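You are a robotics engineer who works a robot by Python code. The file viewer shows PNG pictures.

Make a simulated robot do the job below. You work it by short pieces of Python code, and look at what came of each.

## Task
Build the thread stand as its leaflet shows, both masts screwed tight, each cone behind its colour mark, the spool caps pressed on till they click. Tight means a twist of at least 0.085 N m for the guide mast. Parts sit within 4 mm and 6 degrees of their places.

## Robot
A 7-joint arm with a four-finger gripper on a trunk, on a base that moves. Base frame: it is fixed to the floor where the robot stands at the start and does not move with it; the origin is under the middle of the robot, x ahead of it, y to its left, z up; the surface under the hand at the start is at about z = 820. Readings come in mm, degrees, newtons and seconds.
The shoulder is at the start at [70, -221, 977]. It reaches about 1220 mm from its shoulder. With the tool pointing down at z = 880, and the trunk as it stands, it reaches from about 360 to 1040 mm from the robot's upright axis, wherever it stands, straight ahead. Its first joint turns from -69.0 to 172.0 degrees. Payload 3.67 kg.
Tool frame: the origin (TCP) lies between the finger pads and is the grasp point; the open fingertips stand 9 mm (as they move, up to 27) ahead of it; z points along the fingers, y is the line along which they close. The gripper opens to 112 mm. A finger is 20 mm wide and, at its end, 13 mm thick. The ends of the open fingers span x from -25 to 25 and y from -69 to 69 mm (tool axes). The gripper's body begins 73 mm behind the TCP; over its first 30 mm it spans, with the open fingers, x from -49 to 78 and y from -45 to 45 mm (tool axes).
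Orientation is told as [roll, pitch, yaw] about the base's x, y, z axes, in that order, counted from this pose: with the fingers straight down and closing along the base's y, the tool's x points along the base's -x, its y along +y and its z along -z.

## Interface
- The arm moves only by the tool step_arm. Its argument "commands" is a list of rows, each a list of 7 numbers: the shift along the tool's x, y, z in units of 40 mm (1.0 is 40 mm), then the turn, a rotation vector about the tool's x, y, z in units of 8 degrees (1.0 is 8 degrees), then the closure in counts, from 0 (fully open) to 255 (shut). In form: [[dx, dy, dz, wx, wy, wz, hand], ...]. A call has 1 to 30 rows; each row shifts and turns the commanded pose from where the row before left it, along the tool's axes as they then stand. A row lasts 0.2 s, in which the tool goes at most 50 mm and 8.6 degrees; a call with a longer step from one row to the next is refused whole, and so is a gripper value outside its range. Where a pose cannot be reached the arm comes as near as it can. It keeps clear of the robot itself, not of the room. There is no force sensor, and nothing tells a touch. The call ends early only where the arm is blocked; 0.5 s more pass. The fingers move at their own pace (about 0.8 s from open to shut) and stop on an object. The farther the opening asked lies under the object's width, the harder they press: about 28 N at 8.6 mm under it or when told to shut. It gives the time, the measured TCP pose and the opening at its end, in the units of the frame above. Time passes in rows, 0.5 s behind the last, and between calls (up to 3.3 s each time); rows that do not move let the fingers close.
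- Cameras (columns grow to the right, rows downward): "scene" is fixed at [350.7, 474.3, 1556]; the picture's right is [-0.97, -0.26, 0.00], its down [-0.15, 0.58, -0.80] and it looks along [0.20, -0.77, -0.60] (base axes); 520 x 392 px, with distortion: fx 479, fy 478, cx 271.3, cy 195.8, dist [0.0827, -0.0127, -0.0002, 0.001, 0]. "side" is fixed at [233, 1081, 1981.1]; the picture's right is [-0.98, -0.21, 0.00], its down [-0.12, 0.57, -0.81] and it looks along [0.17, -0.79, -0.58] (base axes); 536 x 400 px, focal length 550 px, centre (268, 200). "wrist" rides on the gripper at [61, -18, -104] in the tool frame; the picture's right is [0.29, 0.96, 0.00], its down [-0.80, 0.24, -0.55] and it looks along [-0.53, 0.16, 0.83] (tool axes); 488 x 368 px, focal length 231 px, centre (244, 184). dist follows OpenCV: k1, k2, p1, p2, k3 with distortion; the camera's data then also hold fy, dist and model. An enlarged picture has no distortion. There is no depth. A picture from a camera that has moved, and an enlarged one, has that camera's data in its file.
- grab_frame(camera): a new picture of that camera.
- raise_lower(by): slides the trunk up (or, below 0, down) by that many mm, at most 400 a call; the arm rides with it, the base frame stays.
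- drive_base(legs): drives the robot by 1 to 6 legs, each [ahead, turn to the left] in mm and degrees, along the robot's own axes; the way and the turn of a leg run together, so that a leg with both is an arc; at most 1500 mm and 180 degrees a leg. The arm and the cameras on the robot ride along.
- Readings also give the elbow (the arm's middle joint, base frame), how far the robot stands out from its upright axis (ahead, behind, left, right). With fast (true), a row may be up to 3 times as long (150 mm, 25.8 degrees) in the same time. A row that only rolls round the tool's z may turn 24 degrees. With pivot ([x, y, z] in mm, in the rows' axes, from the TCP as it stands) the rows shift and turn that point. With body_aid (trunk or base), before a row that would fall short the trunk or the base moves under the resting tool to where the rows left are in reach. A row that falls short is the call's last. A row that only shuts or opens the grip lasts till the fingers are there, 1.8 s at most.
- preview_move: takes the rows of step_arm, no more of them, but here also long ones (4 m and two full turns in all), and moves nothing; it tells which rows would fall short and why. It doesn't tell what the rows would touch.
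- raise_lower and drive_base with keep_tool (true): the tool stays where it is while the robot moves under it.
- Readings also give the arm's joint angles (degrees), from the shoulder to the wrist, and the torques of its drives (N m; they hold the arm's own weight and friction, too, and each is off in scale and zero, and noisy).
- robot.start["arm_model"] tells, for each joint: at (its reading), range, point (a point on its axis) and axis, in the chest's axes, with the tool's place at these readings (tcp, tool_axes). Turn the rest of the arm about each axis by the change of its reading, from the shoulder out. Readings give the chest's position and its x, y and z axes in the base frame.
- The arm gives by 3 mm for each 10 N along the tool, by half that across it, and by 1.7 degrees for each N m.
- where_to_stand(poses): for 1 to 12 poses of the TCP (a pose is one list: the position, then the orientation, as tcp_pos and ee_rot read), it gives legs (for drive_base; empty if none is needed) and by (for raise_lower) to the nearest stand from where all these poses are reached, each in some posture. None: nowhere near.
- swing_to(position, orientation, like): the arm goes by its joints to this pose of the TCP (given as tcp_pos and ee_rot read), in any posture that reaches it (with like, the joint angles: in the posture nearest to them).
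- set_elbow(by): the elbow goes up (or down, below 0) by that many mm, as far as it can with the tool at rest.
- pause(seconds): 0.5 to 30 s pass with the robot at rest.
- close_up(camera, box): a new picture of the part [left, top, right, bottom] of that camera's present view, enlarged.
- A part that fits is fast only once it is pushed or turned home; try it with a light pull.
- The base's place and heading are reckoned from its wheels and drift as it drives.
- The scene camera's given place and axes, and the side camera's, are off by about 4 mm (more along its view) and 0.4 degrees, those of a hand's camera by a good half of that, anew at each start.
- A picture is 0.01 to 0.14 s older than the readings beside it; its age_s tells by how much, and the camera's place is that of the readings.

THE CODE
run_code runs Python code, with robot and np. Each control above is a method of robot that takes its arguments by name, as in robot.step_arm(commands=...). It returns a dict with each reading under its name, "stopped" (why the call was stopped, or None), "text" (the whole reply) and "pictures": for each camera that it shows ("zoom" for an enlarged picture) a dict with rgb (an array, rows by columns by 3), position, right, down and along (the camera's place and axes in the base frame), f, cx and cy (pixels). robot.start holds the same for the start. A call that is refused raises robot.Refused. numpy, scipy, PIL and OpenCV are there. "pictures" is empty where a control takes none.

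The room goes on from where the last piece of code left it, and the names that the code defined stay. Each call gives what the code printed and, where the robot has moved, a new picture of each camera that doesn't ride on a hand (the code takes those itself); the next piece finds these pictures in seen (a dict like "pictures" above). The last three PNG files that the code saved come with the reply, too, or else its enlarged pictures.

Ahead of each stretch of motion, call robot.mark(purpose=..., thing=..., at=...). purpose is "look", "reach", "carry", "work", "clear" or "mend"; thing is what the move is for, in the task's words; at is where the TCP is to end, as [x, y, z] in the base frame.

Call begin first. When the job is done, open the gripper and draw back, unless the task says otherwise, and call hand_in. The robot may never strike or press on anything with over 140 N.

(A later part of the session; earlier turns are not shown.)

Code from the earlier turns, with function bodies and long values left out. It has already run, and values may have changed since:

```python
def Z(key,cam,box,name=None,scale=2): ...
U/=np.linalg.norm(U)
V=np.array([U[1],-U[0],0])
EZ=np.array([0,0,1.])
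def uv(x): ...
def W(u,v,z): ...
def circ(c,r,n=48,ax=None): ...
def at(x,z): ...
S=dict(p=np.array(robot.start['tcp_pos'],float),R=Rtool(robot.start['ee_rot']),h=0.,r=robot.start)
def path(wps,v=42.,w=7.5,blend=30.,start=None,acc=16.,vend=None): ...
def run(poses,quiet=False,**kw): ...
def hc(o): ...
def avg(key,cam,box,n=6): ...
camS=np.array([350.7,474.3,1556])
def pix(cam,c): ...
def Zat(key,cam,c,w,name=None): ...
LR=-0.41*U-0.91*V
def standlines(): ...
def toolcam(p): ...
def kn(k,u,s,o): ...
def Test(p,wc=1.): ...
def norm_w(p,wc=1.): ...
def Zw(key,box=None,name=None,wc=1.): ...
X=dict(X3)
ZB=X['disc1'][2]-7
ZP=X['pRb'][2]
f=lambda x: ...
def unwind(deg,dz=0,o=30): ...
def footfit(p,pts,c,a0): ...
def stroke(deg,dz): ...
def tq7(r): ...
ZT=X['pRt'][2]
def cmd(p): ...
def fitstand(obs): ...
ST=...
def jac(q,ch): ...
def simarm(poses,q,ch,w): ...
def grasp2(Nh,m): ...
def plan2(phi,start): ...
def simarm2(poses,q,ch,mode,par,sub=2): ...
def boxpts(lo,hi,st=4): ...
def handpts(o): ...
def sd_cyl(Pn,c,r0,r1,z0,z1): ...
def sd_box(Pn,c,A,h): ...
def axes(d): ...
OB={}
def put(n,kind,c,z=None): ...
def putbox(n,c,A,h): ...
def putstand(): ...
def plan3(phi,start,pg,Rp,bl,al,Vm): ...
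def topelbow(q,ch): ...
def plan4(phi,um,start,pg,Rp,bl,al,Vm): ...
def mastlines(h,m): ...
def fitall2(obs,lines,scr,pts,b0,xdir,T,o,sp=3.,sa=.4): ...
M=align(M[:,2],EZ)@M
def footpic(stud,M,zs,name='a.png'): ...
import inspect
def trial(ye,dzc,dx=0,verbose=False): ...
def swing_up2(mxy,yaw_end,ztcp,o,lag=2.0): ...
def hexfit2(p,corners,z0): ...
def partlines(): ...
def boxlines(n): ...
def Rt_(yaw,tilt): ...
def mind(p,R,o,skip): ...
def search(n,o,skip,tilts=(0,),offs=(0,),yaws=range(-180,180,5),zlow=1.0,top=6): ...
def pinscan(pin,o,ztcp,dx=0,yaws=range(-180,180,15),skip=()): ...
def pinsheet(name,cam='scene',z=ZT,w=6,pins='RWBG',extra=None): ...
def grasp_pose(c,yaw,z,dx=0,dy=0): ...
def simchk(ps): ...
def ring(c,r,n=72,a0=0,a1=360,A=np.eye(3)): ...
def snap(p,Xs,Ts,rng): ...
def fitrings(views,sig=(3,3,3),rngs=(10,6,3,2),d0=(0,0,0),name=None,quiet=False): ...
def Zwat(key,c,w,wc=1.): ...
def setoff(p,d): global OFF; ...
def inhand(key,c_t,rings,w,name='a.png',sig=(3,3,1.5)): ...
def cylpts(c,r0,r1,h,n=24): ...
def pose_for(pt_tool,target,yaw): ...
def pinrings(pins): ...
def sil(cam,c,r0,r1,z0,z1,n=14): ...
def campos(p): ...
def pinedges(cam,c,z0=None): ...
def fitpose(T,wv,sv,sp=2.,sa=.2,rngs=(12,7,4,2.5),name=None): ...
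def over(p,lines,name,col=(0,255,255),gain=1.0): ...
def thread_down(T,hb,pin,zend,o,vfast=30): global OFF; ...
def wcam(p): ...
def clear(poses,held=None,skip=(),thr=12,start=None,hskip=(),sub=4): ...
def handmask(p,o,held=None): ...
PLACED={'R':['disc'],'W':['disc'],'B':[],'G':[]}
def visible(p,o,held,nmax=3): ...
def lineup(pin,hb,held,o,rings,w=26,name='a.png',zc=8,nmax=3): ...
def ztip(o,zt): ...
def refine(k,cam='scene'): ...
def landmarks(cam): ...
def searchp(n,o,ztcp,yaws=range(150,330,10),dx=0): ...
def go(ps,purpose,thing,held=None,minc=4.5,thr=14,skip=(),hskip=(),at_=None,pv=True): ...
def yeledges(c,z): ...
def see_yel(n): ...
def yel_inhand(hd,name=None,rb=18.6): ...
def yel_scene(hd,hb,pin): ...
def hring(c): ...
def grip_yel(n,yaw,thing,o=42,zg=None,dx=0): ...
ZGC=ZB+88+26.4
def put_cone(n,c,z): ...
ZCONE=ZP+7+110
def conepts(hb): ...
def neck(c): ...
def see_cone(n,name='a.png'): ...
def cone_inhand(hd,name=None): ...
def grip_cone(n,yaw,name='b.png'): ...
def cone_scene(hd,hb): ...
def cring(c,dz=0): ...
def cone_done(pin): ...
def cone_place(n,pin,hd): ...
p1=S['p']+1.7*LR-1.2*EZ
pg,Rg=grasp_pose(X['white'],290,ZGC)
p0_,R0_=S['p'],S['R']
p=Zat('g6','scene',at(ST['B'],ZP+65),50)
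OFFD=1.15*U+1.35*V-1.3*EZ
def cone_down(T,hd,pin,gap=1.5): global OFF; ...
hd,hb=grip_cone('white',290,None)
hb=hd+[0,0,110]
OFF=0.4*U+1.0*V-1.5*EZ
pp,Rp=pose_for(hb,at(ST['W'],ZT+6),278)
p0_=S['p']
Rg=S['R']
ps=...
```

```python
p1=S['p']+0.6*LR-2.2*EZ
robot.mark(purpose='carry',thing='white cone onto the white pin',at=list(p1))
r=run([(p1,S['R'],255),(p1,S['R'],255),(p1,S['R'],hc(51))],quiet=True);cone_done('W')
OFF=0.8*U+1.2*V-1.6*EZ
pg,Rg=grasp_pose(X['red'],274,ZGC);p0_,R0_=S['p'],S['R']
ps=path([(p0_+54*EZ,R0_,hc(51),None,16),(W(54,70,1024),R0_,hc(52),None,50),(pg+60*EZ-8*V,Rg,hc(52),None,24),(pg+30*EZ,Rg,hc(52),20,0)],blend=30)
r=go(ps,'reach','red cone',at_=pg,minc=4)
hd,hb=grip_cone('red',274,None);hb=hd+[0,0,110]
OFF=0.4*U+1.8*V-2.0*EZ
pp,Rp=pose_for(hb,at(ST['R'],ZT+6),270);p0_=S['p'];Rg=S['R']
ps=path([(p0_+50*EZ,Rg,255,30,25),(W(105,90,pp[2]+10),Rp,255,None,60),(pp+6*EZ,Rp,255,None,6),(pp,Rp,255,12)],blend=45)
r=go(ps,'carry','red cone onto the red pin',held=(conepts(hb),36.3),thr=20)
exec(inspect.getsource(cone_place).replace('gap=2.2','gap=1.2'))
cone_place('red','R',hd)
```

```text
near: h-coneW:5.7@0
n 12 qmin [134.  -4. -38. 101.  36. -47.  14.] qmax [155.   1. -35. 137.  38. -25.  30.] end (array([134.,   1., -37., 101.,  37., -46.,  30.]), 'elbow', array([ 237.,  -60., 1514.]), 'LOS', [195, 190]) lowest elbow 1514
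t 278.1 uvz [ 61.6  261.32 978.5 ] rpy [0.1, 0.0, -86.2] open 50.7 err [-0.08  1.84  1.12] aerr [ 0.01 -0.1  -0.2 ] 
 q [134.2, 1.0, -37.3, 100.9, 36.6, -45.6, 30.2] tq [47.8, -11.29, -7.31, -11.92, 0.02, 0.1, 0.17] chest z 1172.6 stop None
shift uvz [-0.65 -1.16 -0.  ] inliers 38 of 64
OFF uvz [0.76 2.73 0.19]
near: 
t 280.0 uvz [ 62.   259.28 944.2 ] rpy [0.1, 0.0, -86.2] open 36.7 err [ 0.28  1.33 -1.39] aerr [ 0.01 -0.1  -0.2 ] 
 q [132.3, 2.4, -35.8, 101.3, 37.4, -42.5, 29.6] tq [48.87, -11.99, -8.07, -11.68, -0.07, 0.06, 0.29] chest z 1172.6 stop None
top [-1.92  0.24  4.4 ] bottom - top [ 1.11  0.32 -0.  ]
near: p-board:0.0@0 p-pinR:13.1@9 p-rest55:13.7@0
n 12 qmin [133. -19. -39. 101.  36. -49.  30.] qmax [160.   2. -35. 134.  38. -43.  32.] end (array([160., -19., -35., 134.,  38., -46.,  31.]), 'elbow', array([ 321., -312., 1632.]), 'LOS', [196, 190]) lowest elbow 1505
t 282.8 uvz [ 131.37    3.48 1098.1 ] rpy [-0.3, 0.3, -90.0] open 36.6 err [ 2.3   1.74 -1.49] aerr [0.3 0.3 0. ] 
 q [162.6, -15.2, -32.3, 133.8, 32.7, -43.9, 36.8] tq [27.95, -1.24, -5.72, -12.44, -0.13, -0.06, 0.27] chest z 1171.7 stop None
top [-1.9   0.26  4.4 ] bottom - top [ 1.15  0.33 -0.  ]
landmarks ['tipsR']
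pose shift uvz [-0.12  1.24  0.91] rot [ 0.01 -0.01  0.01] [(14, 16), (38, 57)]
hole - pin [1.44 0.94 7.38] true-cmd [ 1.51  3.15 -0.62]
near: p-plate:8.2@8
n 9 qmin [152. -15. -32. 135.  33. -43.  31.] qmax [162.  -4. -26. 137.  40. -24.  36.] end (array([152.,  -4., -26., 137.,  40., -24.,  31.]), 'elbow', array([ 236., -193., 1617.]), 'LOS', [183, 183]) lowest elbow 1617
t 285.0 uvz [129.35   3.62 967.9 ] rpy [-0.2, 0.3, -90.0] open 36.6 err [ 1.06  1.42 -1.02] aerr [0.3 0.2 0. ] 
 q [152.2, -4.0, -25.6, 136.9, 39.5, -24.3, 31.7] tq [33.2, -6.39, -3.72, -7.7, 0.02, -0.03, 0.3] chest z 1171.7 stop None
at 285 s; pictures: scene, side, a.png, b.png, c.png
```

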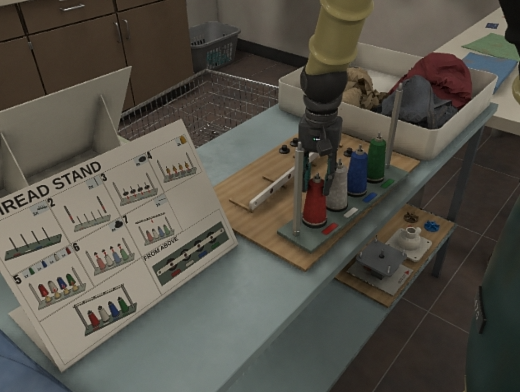

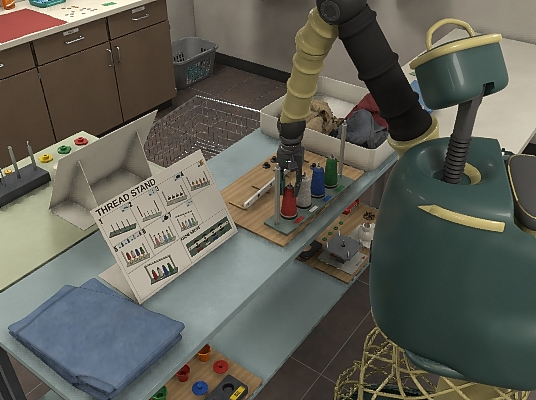

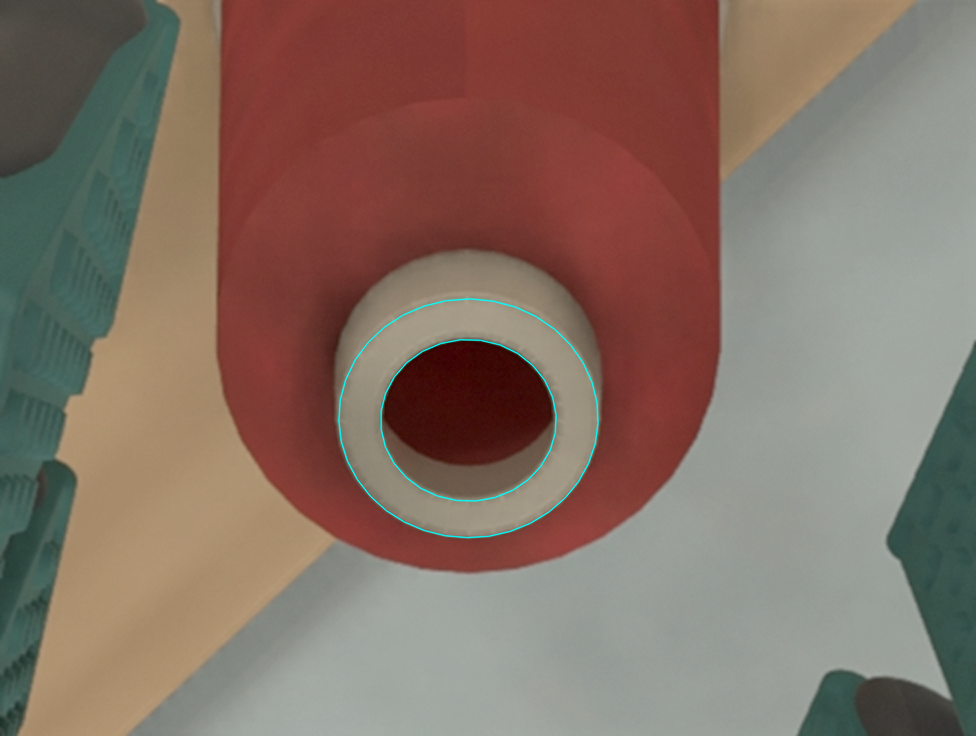

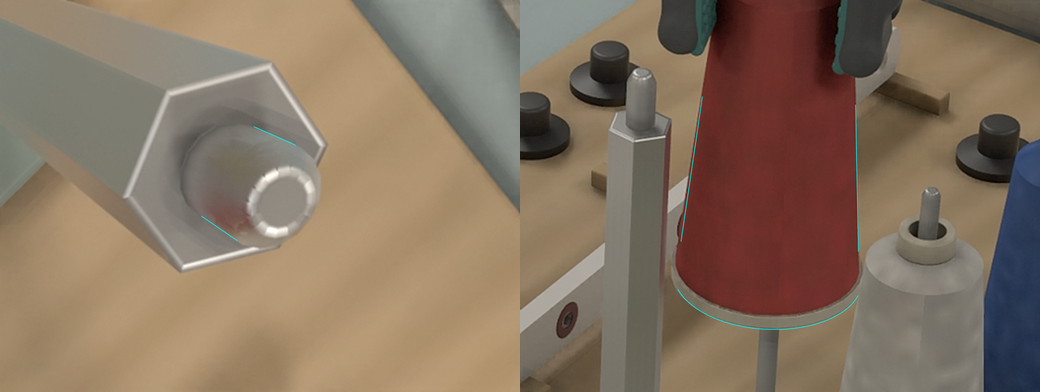

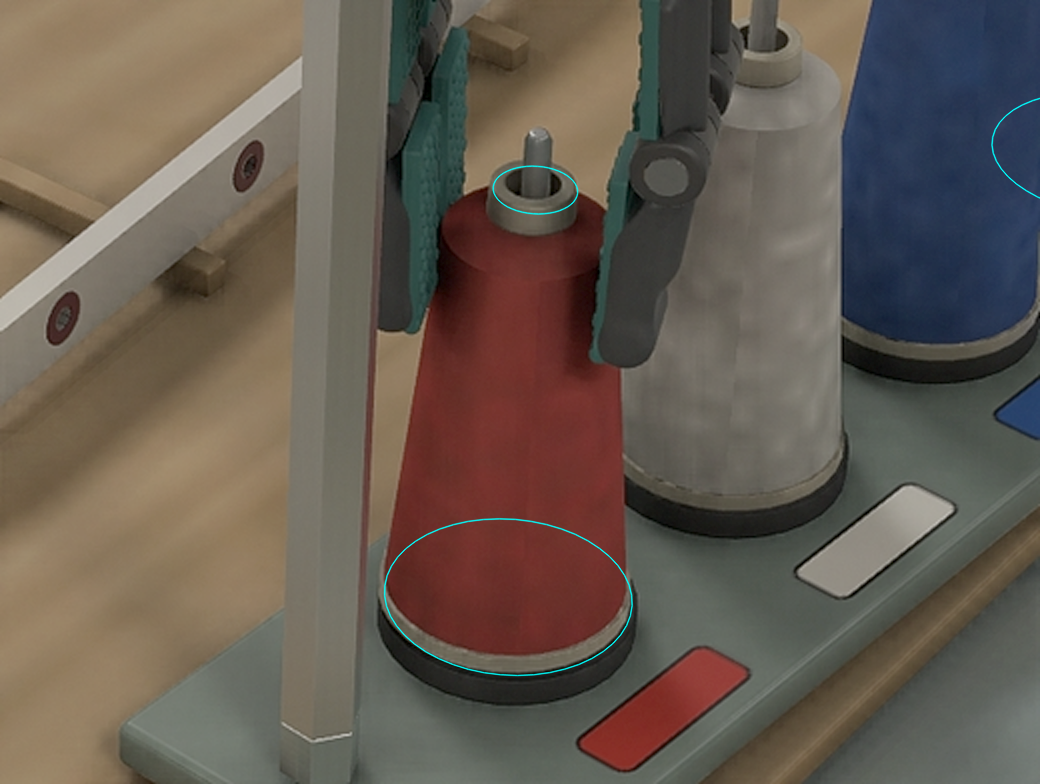

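```python
p=Z('lf','scene',[85,225,145,285],'a.png')
p=Z('lf2','scene',[75,275,145,345],'b.png')
for k in ['c1','c2','c3','cN']:
    p=Zat('r','side',at(X[k],ZB+10),10)
p=Z('lf3','scene',[135,195,205,260],'c.png')
```

```text
at 285 s; pictures: a.png, b.png, c.png
```

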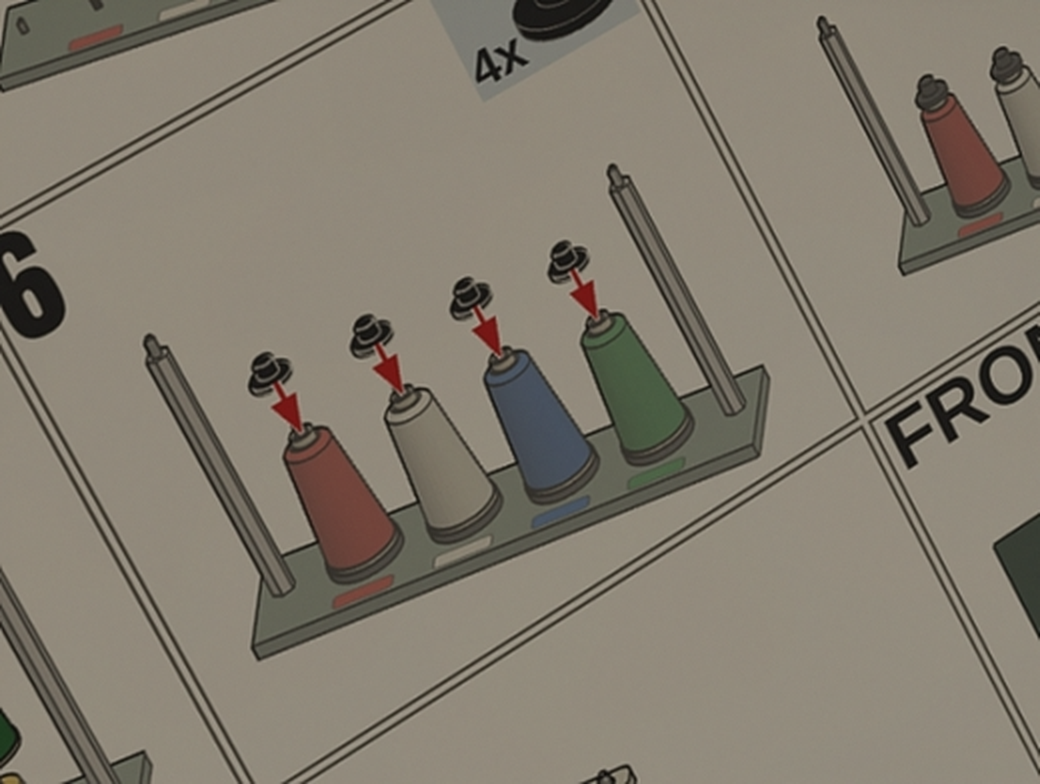

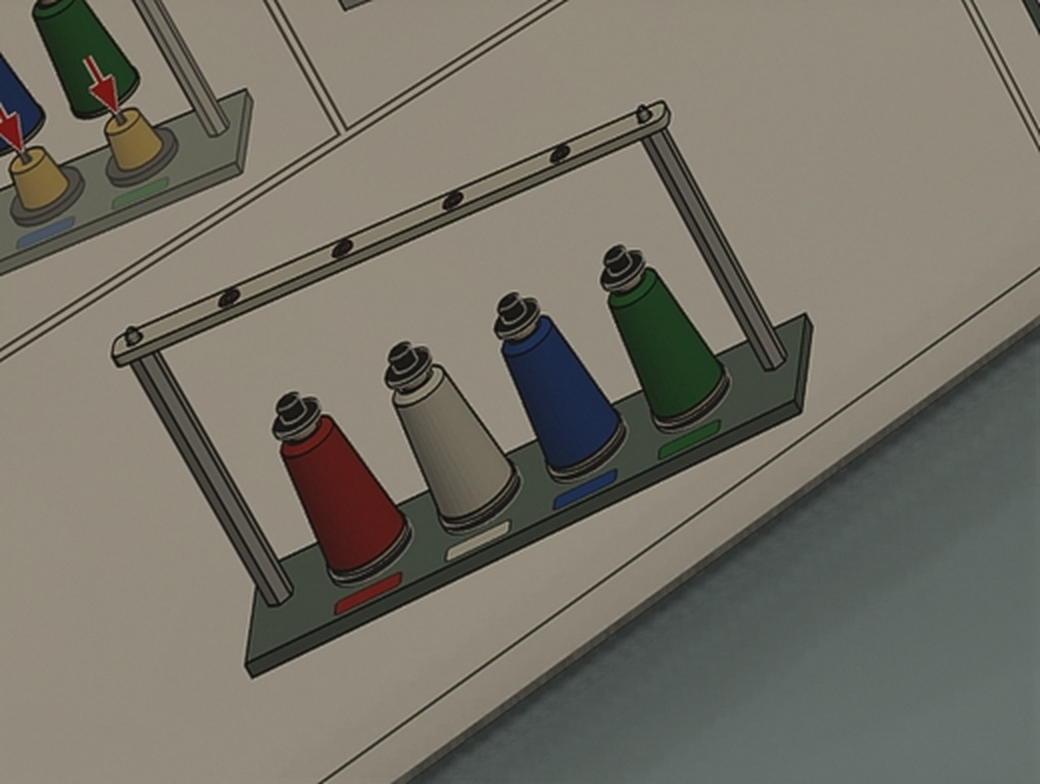

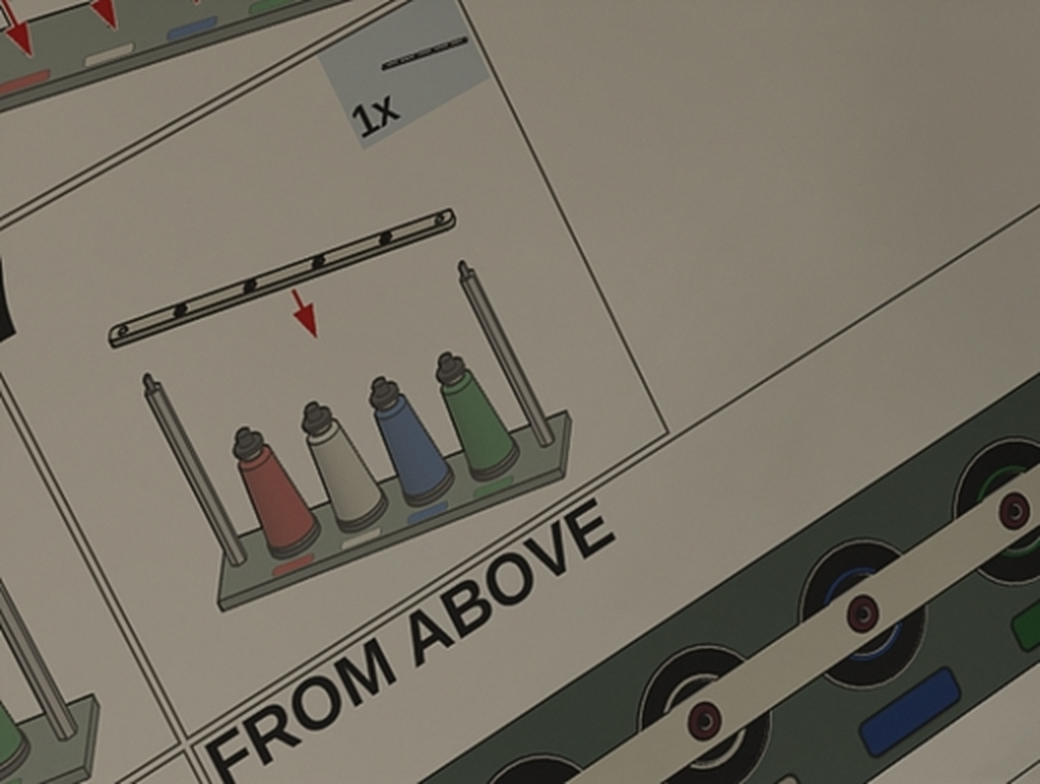

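```python
p1=S['p']+0.5*LR-0.9*EZ
robot.mark(purpose='carry',thing='red cone onto the red pin',at=list(p1))
r=run([(p1,S['R'],255),(p1,S['R'],hc(51))],quiet=True);cone_done('R')
ZGK=ZB+4.6+26.1
for n in ['c1','c2','c3','cN']: searchp(n,30,ZGK,yaws=range(220,320,10))
OFF=1.1*U+1.3*V-1.5*EZ
pg,Rg=grasp_pose(X['c1'],266,ZGK);p0_,R0_=S['p'],S['R']
ps=path([(p0_+54*EZ,R0_,hc(51),None,16),(W(92,75,1024),R0_,hc(44),None,50),(pg+80*EZ+10*U-10*V,Rg,hc(32),None,40),(pg+20*EZ,Rg,hc(32),24,0)],blend=30)
r=go(ps,'reach','first spool cap',at_=pg,minc=4)
def caprings(c): return [ring(c+4*EZ,15.6,48),ring(c+17.0*EZ,7.4,24)]
def see_cap(n,name='a.png'):
    c=X[n];p=Zwat('g1',at(c,ZB+8),42)
    d=fitrings([(p,caprings(at(c,ZB)))],name=name,sig=(3,3,.05),rngs=(20,12,6,3,2));setoff(p,d)
see_cap('c1')
p=Zat('g6','scene',at(ST['W'],ZP+65),70);over(p,sum([cring(c) for c in 'RWBG'],[]),'c.png',gain=1.4)
```

```text
c1 220:6(c2) 230:9(c2) 240:12 250:11 260:8(rest-79) 270:4(rest-79) 280:1(c2) 290:0(c2) 300:0(c2) 310:3(c2)
c2 220:6(c1) 230:9(c1) 240:12 250:12 260:8(c1) 270:5(c1) 280:1(c1) 290:0(c1) 300:0(c1) 310:3(c1)
c3 220:12 230:16 240:15 250:14 260:17 270:13 280:10 290:7(bin) 300:7(bin) 310:7(bin)
cN 220:12 230:11 240:9 250:6(rest-208) 260:3(rest-208) 270:4(rest-208) 280:8(rest-208) 290:11 300:15 310:19
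near: h-coneR:5.7@0 h-c1:11.1@14
n 15 qmin [130.  -9. -41.  97.  31. -41.  30.] qmax [156.  18. -26. 137.  39. -25.  34.] end (array([130.,  18., -38.,  97.,  31., -38.,  30.]), 'elbow', array([  99.,    1., 1465.]), 'LOS', [193, 189]) lowest elbow 1465
t 290.3 uvz [-88.76 261.01 881.7 ] rpy [0.0, -0.1, -94.1] open 32.1 err [ 0.86  1.99 -1.88] aerr [-0.1   0.01 -0.1 ] 
 q [130.2, 18.0, -37.8, 96.6, 30.8, -37.6, 31.0] tq [45.17, -19.76, -5.61, -10.94, -0.02, 0.11, 0.32] chest z 1171.2 stop None
shift uvz [-0.95 -0.36  0.  ] inliers 30 of 72
OFF uvz [ 2.08  1.92 -2.03]
at 290 s; pictures: scene, side, a.png, c.png
```

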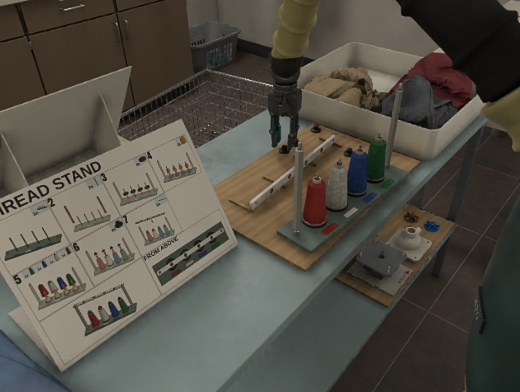

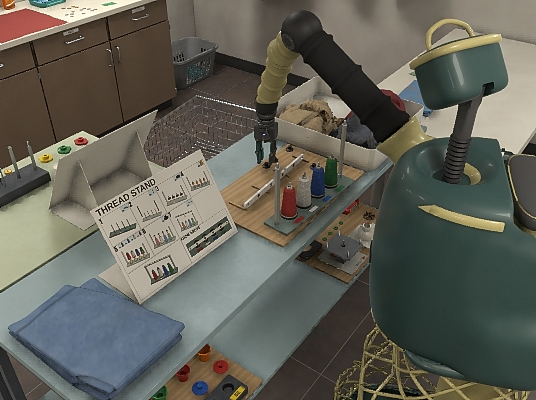

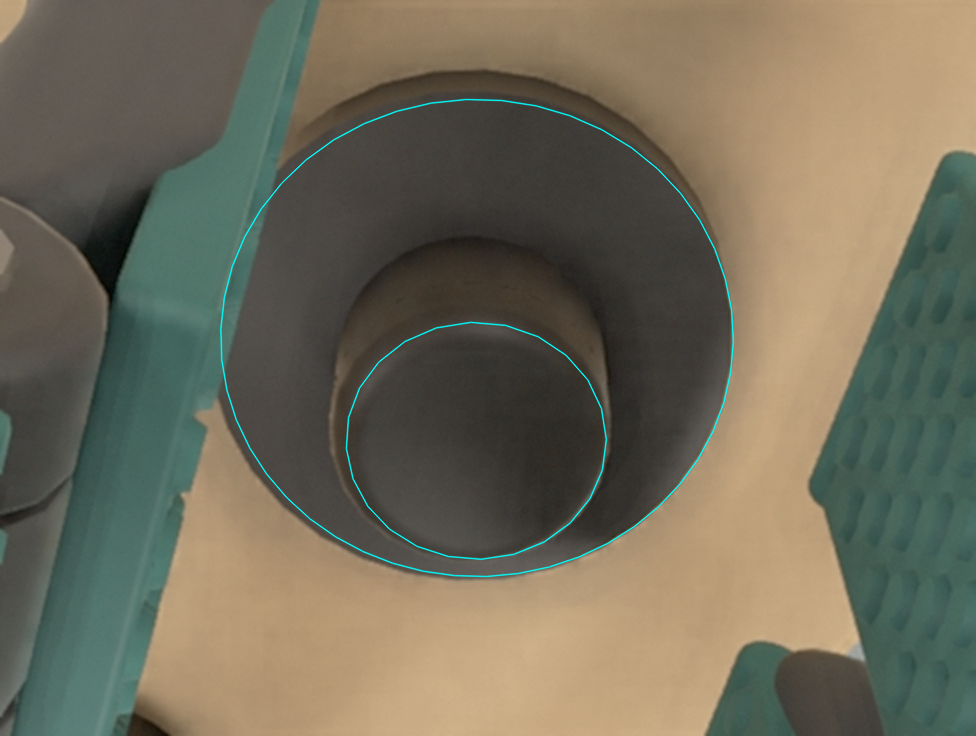

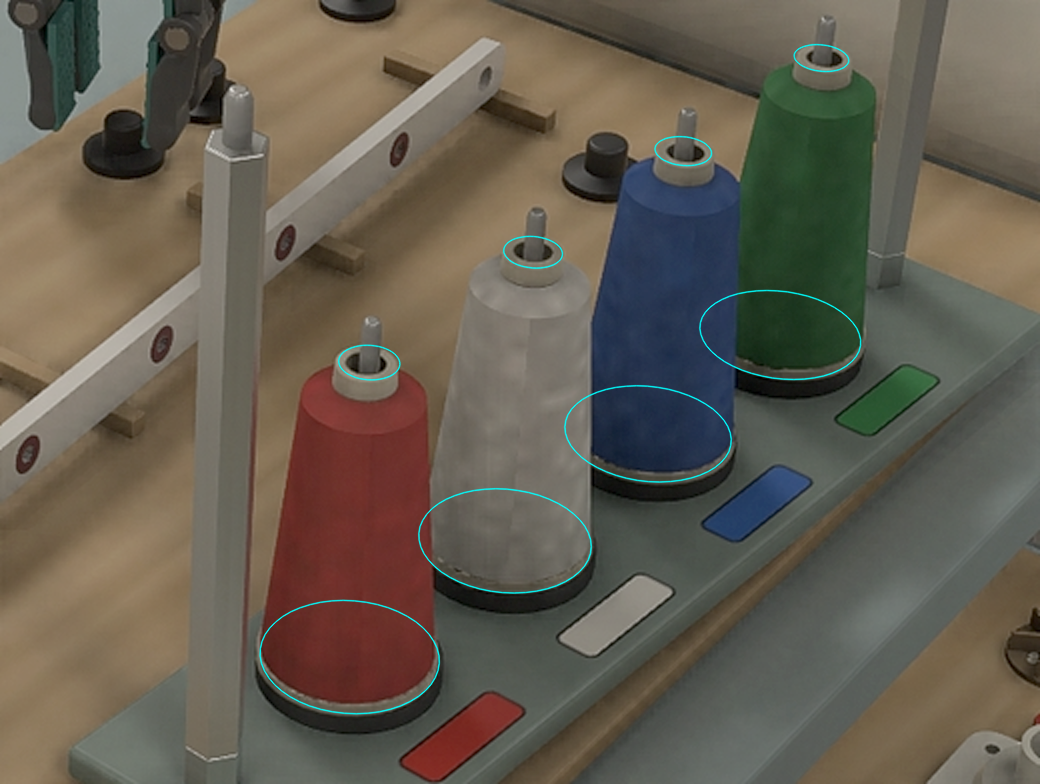

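```python
def capedges(c,cam,up=EZ):
    e=cam-c;a=np.degrees(np.arctan2(e[1],e[0]))
    return [ring(c+3.6*up,16,30,a+95,a+265),ring(c+.3*up,16,24,a-60,a+60),ring(c+4*up,8.4,14,a-60,a+60),ring(c+16.6*up,8.3,16,a+100,a+260)]
def see_cap(n,name='a.png'):
    c=X[n];p=Zwat('g1',at(c,ZB+8),42)
    d=fitrings([(p,capedges(at(c,ZB),wcam(p)))],name=name,sig=(3,3,.05),rngs=(20,12,6,3,2));setoff(p,d)
see_cap('c1');assert np.linalg.norm(OFF[:2])<5
pg,Rg=grasp_pose(X['c1'],254,ZGK+.3)
ps=path([(pg+9*EZ,Rg,hc(26),7,4),(pg,Rg,hc(26),6)]);assert clear(ps,thr=12,skip=['c1'])>4
robot.mark(purpose='reach',thing='first spool cap',at=list(pg))
r=run(ps+[(pg,Rg,255)])
p=Zw('g3',[200,100,300,175],'b.png')
p=Zat('g5','scene',at(X['c1'],ZB+15),12,'c.png')
```

```text
shift uvz [-0.75 -0.56  0.  ] inliers 52 of 84
OFF uvz [ 2.2   2.32 -2.21]
near: h-board:4.4@11 h-c2:9.9@11 h-rest-79:11.8@11
t 293.4 uvz [-91.4  259.99 864.7 ] rpy [0.0, 0.2, -106.3] open 12.1 err [-0.68  2.    0.1 ] aerr [ 0.19 -0.06 -0.3 ] 
 q [127.6, 17.5, -38.6, 96.2, 35.3, -37.8, 39.7] tq [42.83, -17.1, -6.41, -9.46, -0.13, 0.18, 0.28] chest z 1171.2 stop None
at 293 s; pictures: scene, side, a.png, b.png, c.png
```

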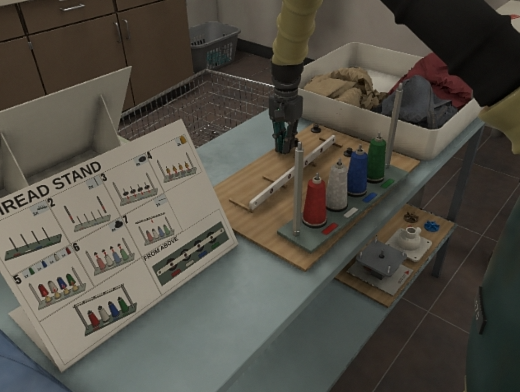

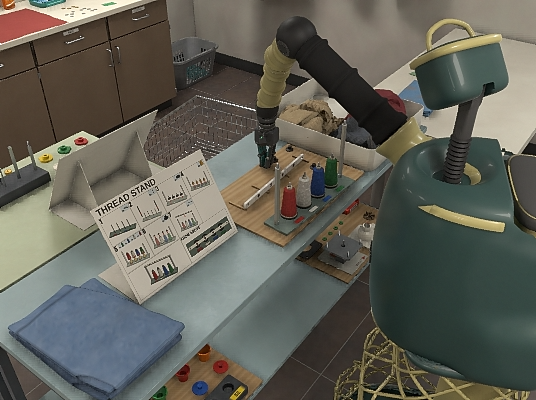

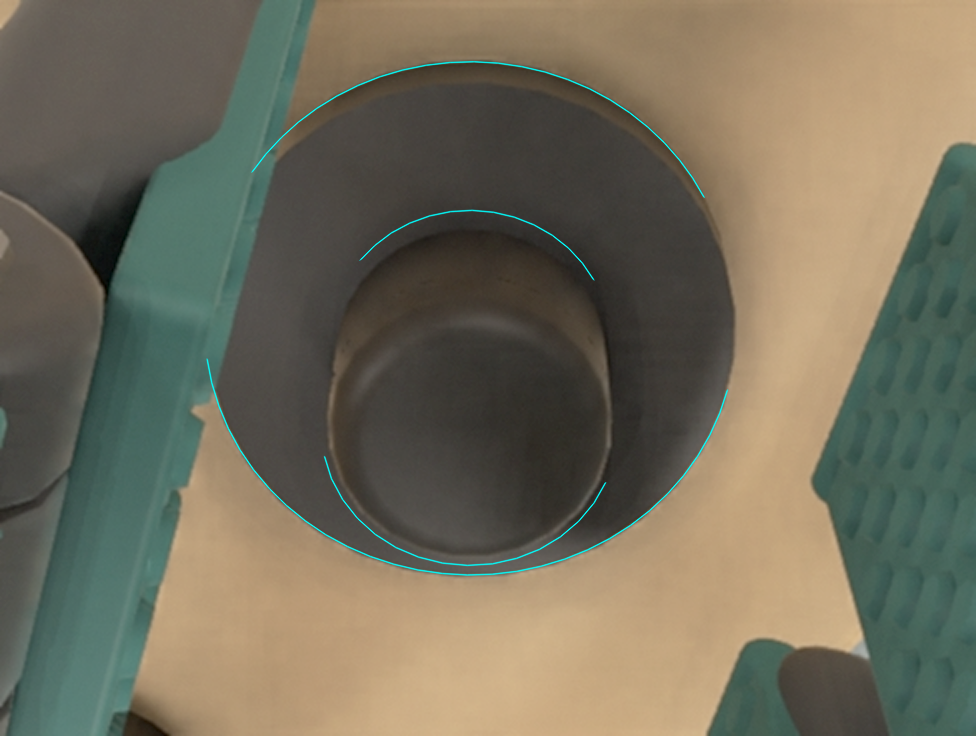

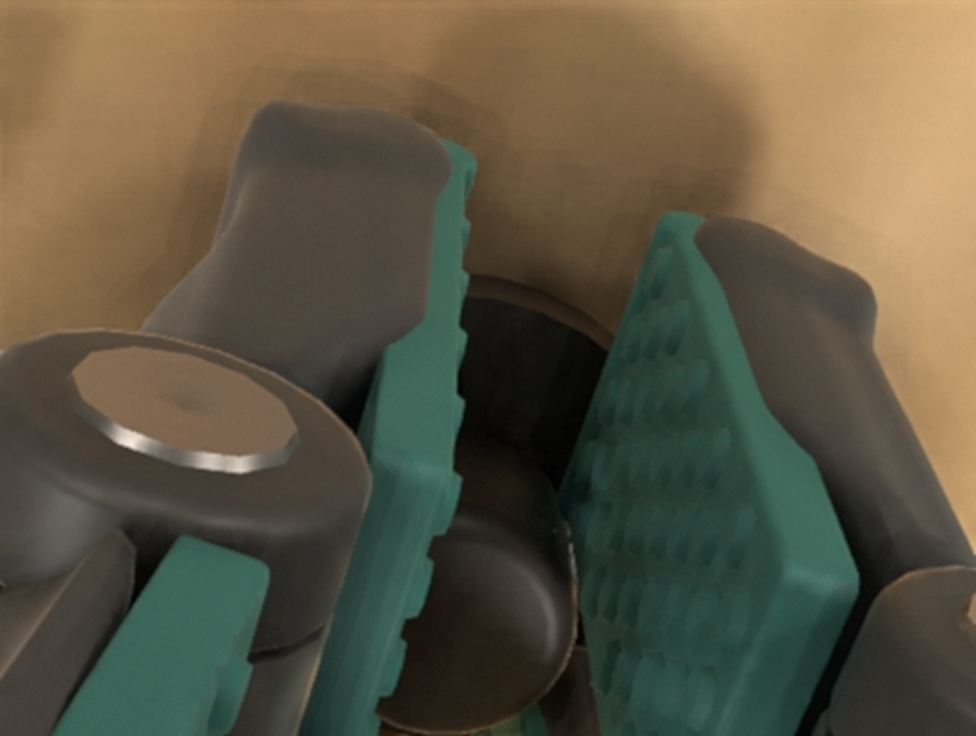

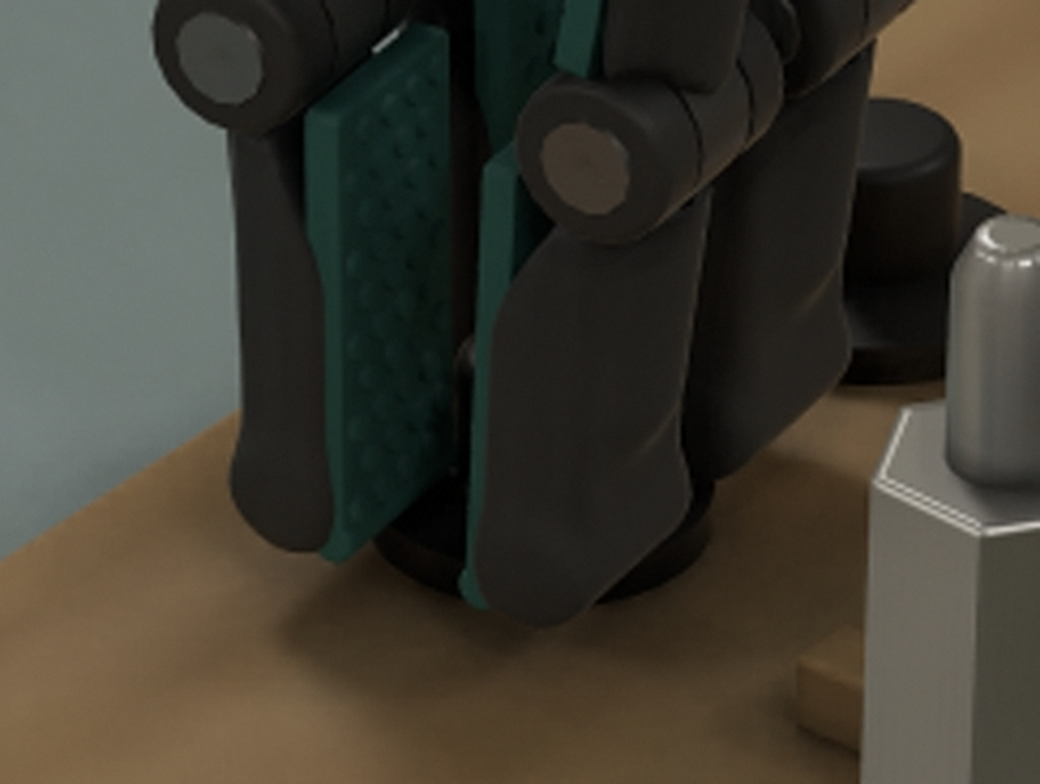

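```python
def landmarks(cam):
    L={}
    for c in 'RWBG':
        if PLACED[c][-1]=='cone': L['pin'+c]=pinedges(cam,c,ZCONE+3)
        else: L['cap'+c]=capedges(at(ST[c],ZCAP),cam)[:2]
    for c in('sR','sG'):
        e=ST[c]-cam;a=np.degrees(np.arctan2(e[1],e[0]))
        L['tip'+c]=sil(cam,ST[c],4,4,1066,1076,8)+[ring(at(ST[c],1081.4),2.0,12)]*0
    return L
OB.pop('c1');X.pop('c1');hb=np.array([0,0,32.])
def cappts(hb): return np.concatenate([cylpts(hb,16,16,4),cylpts(hb-[0,0,4],8,8,13)])
OFF=OFFD.copy()
pp,Rp=pose_for(hb,at(ST['R'],ZT+4),266);p0_=S['p'];Rg=S['R']
ps=path([(p0_+55*EZ,Rg,255,30,25),(W(85,70,pp[2]+28),Rp,255,None,60),(pp+28*EZ,Rp,255,None,16),(pp,Rp,255,12)],blend=45)
r=go(ps,'carry','first spool cap onto the red pin',held=(cappts(hb),12.1),minc=3)
p=Zw('g4',None,None);over(p,[at(ST[c],ZT) for c in 'RWBG']+[at(ST['sR'],1081.4)],'b.png',gain=1.2)
p=Zat('g5','scene',at(ST['R'],ZT+4),12);over(p,[circ(at(ST['R'],ZT+4),16),circ(at(ST['R'],ZT+7.6),16),circ(at(ST['R'],ZT-2),3)],'a.png',gain=1.7)
```

```text
near: p-board:2.3@0 h-board:8.4@0 p-pinR:9.3@14 h-c2:9.7@0 h-pinR:11.1@14
n 15 qmin [128. -11. -41.  97.  33. -41.  37.] qmax [158.  17. -29. 137.  38. -31.  40.] end (array([156.,  -9., -29., 137.,  38., -31.,  37.]), 'elbow', array([ 259., -239., 1631.]), 'LOS', [187, 185]) lowest elbow 1455
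t 297.6 uvz [ 127.16    5.58 1013.5 ] rpy [0.2, 0.2, -94.1] open 11.7 err [ 0.49  2.39 -0.99] aerr [ 0.19 -0.21 -0.1 ] 
 q [155.9, -8.7, -28.7, 136.5, 38.3, -31.2, 36.3] tq [30.41, -3.52, -4.56, -9.8, -0.11, -0.04, 0.23] chest z 1171.4 stop None
at 298 s; pictures: scene, side, b.png, a.png
```

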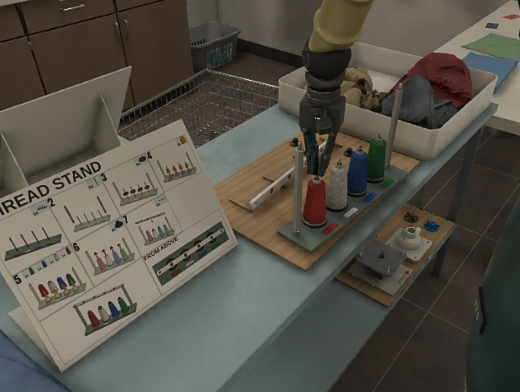

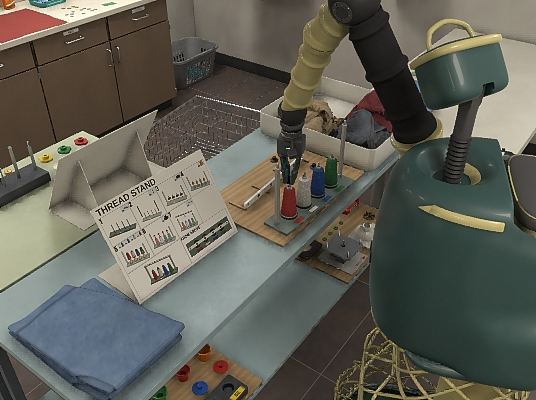

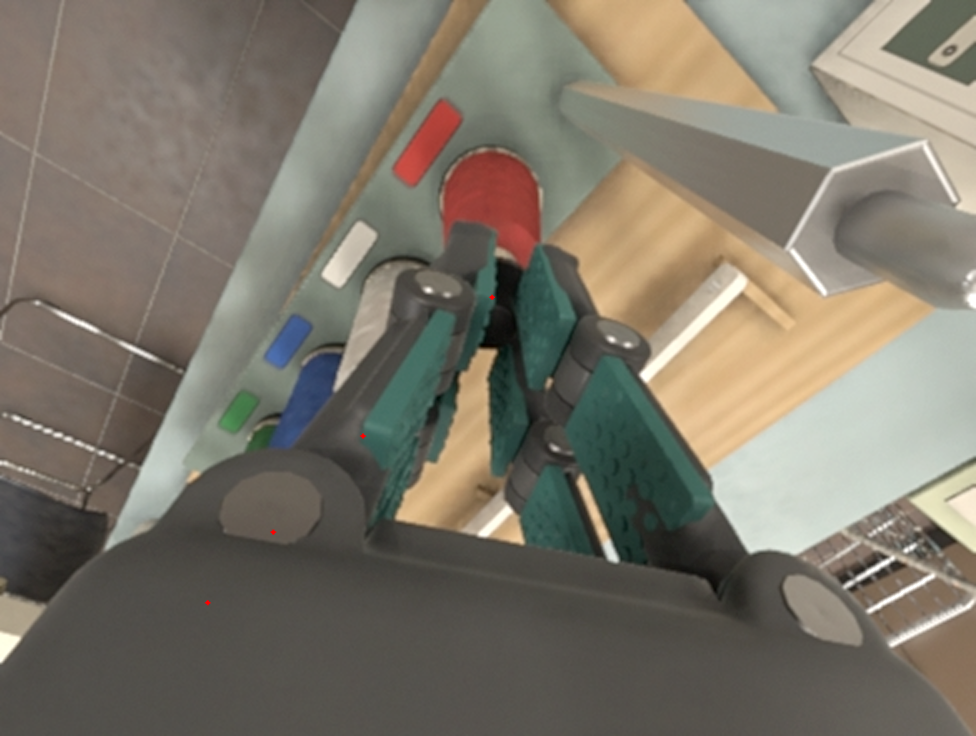

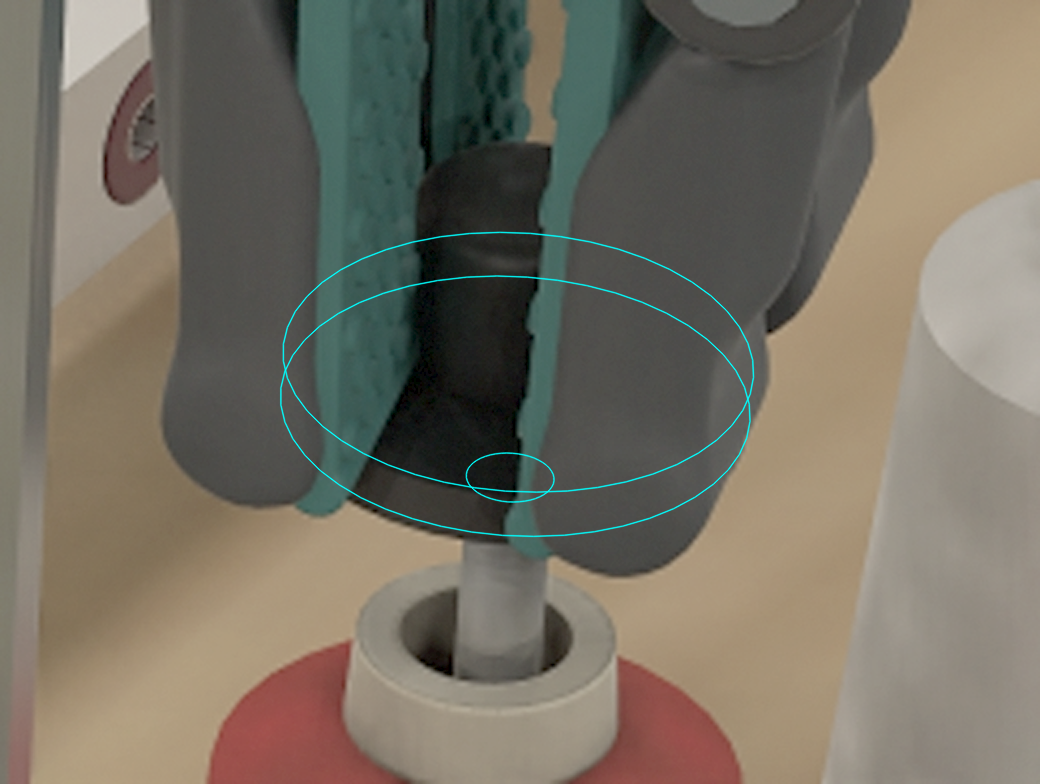

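```python
dS=ST['d'];nS=np.cross(dS,EZ);nS*=np.sign(nS@V)
def seg(a,b,n): t=np.linspace(0,1,n)[:,None];return (a+(b-a)*t,np.tile((b-a)/np.linalg.norm(b-a),(n,1)))
def markedges(c,a,b,off):
    m=at(ST[c]-off*nS,ZP)
    return [seg(m+s*b*nS-(a-4)*dS,m+s*b*nS+(a-4)*dS,12) for s in (1,-1)]+[seg(m+s*a*dS-(b-3.5)*nS,m+s*a*dS+(b-3.5)*nS,6) for s in (1,-1)]
p=Zat('mk','scene',at(ST['R']-44*nS,ZP),12)
over(p,[a for a,b in markedges('R',20,7,44.2)],'a.png',gain=1.3)
p=Zw('mt',[375,55,488,160]);
def hextop(c,ang,z=1065.2,r=9.1): return [at(ST[c],z)+r*np.array([np.cos(np.radians(ang+k*60)),np.sin(np.radians(ang+k*60)),0]) for k in range(7)]
AR=np.degrees(np.arctan2(M[1,0],M[0,0]))+30-3
over(p,[np.array(hextop('sR',AR))],'b.png',gain=1.0)
```

```text
at 298 s; pictures: a.png, b.png
```

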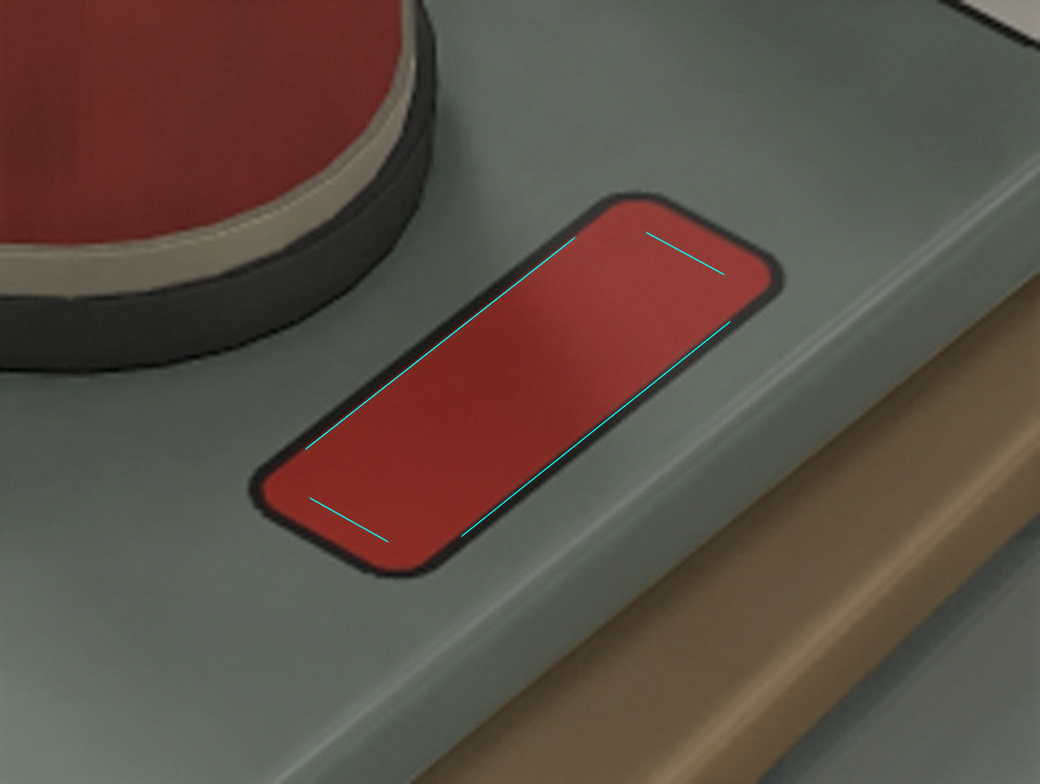

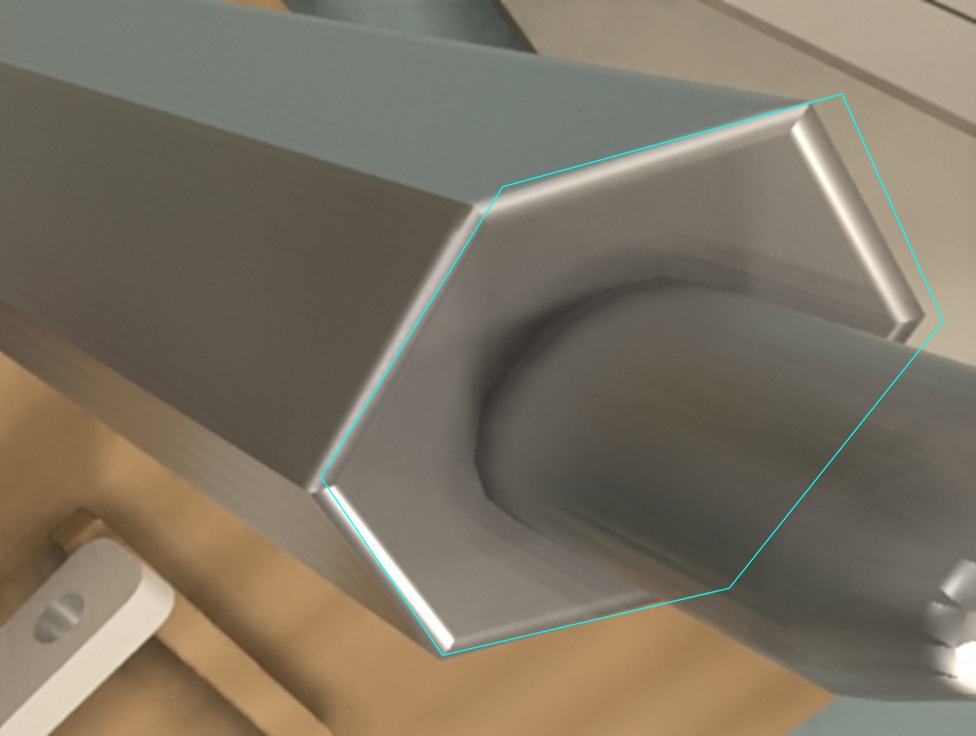

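```python
AR=AR+3
def hexedges(c,ang):
    h=hextop(c,ang,1064.9,9.2);return [seg(a+(b-a)*.12,b+(a-b)*.12,8) for a,b in zip(h[:-1],h[1:])]
_lm=landmarks
def landmarks(cam):
    L=_lm(cam)
    for c in 'RWBG': L['mark'+c]=markedges(c,23,7,44.2)
    L.pop('tipsR');L.pop('tipsG');L['hexR']=hexedges('sR',AR)
    return L
def cap_front(T,hb,pin,name,key='g5'):
    p=avg(key,'scene',(lambda x,y:[x-10,y-7.5,x+10,y+7.5])(*pix('scene',T[0]+T[1]@hb)),3);c=T[0]+T[1]@hb;rs=capedges(c,np.array(camS))
    e=np.array(camS)-c;a=np.degrees(np.arctan2(e[1],e[0]));rs=[ring(c+.15*EZ,15.9,40,a-80,a+80)]
    d=fitrings([(p,rs)],sig=(.001,.001,3),rngs=(14,8,4,2),quiet=True)
    over(p,[rs[0][0]+d,circ(c+d+3.6*EZ,16),circ(at(ST[pin],ZCONE),9)],name,gain=1.8);print('cap bottom z',round(c[2]+d[2],2),'(shift',round(d[2],2),')');return c[2]+d[2]
def cap_lineup(pin,hb,name='b.png'):
    p=Zw('g4',None);wv=visible(p,12,cappts(hb),4)
    T=fitpose(p['T'],wv,[],name=name,sa=.1,sp=1.2)
    print('hole - pin',np.round(uv(T[0]+T[1]@hb)-uv(at(ST[pin],ZT)),2),'true-cmd',np.round(uv(T[0])-uv(S['p']),2));return T
T=cap_lineup('R',hb);zc=cap_front(T,hb,'R','a.png')
p=Zw('g3',[200,105,300,180]);q=toolcam(p);over(q,[ring(hb-[0,0,z],r_,60)[0] for z,r_ in ((.3,16),(16.4,8))],'c.png',gain=1.8)
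```

```text
landmarks ['hexR', 'markR', 'markW', 'markB']
pose shift uvz [ 0.49 -0.1   0.19] rot [0.5  0.05 0.58] [(35, 38), (21, 25), (35, 36), (18, 26)]
hole - pin [ 0.06 -0.09  3.84] true-cmd [ 0.88  1.37 -1.47]
cap bottom z 980.29 (shift -0.74 )
at 298 s; pictures: b.png, a.png, c.png
```

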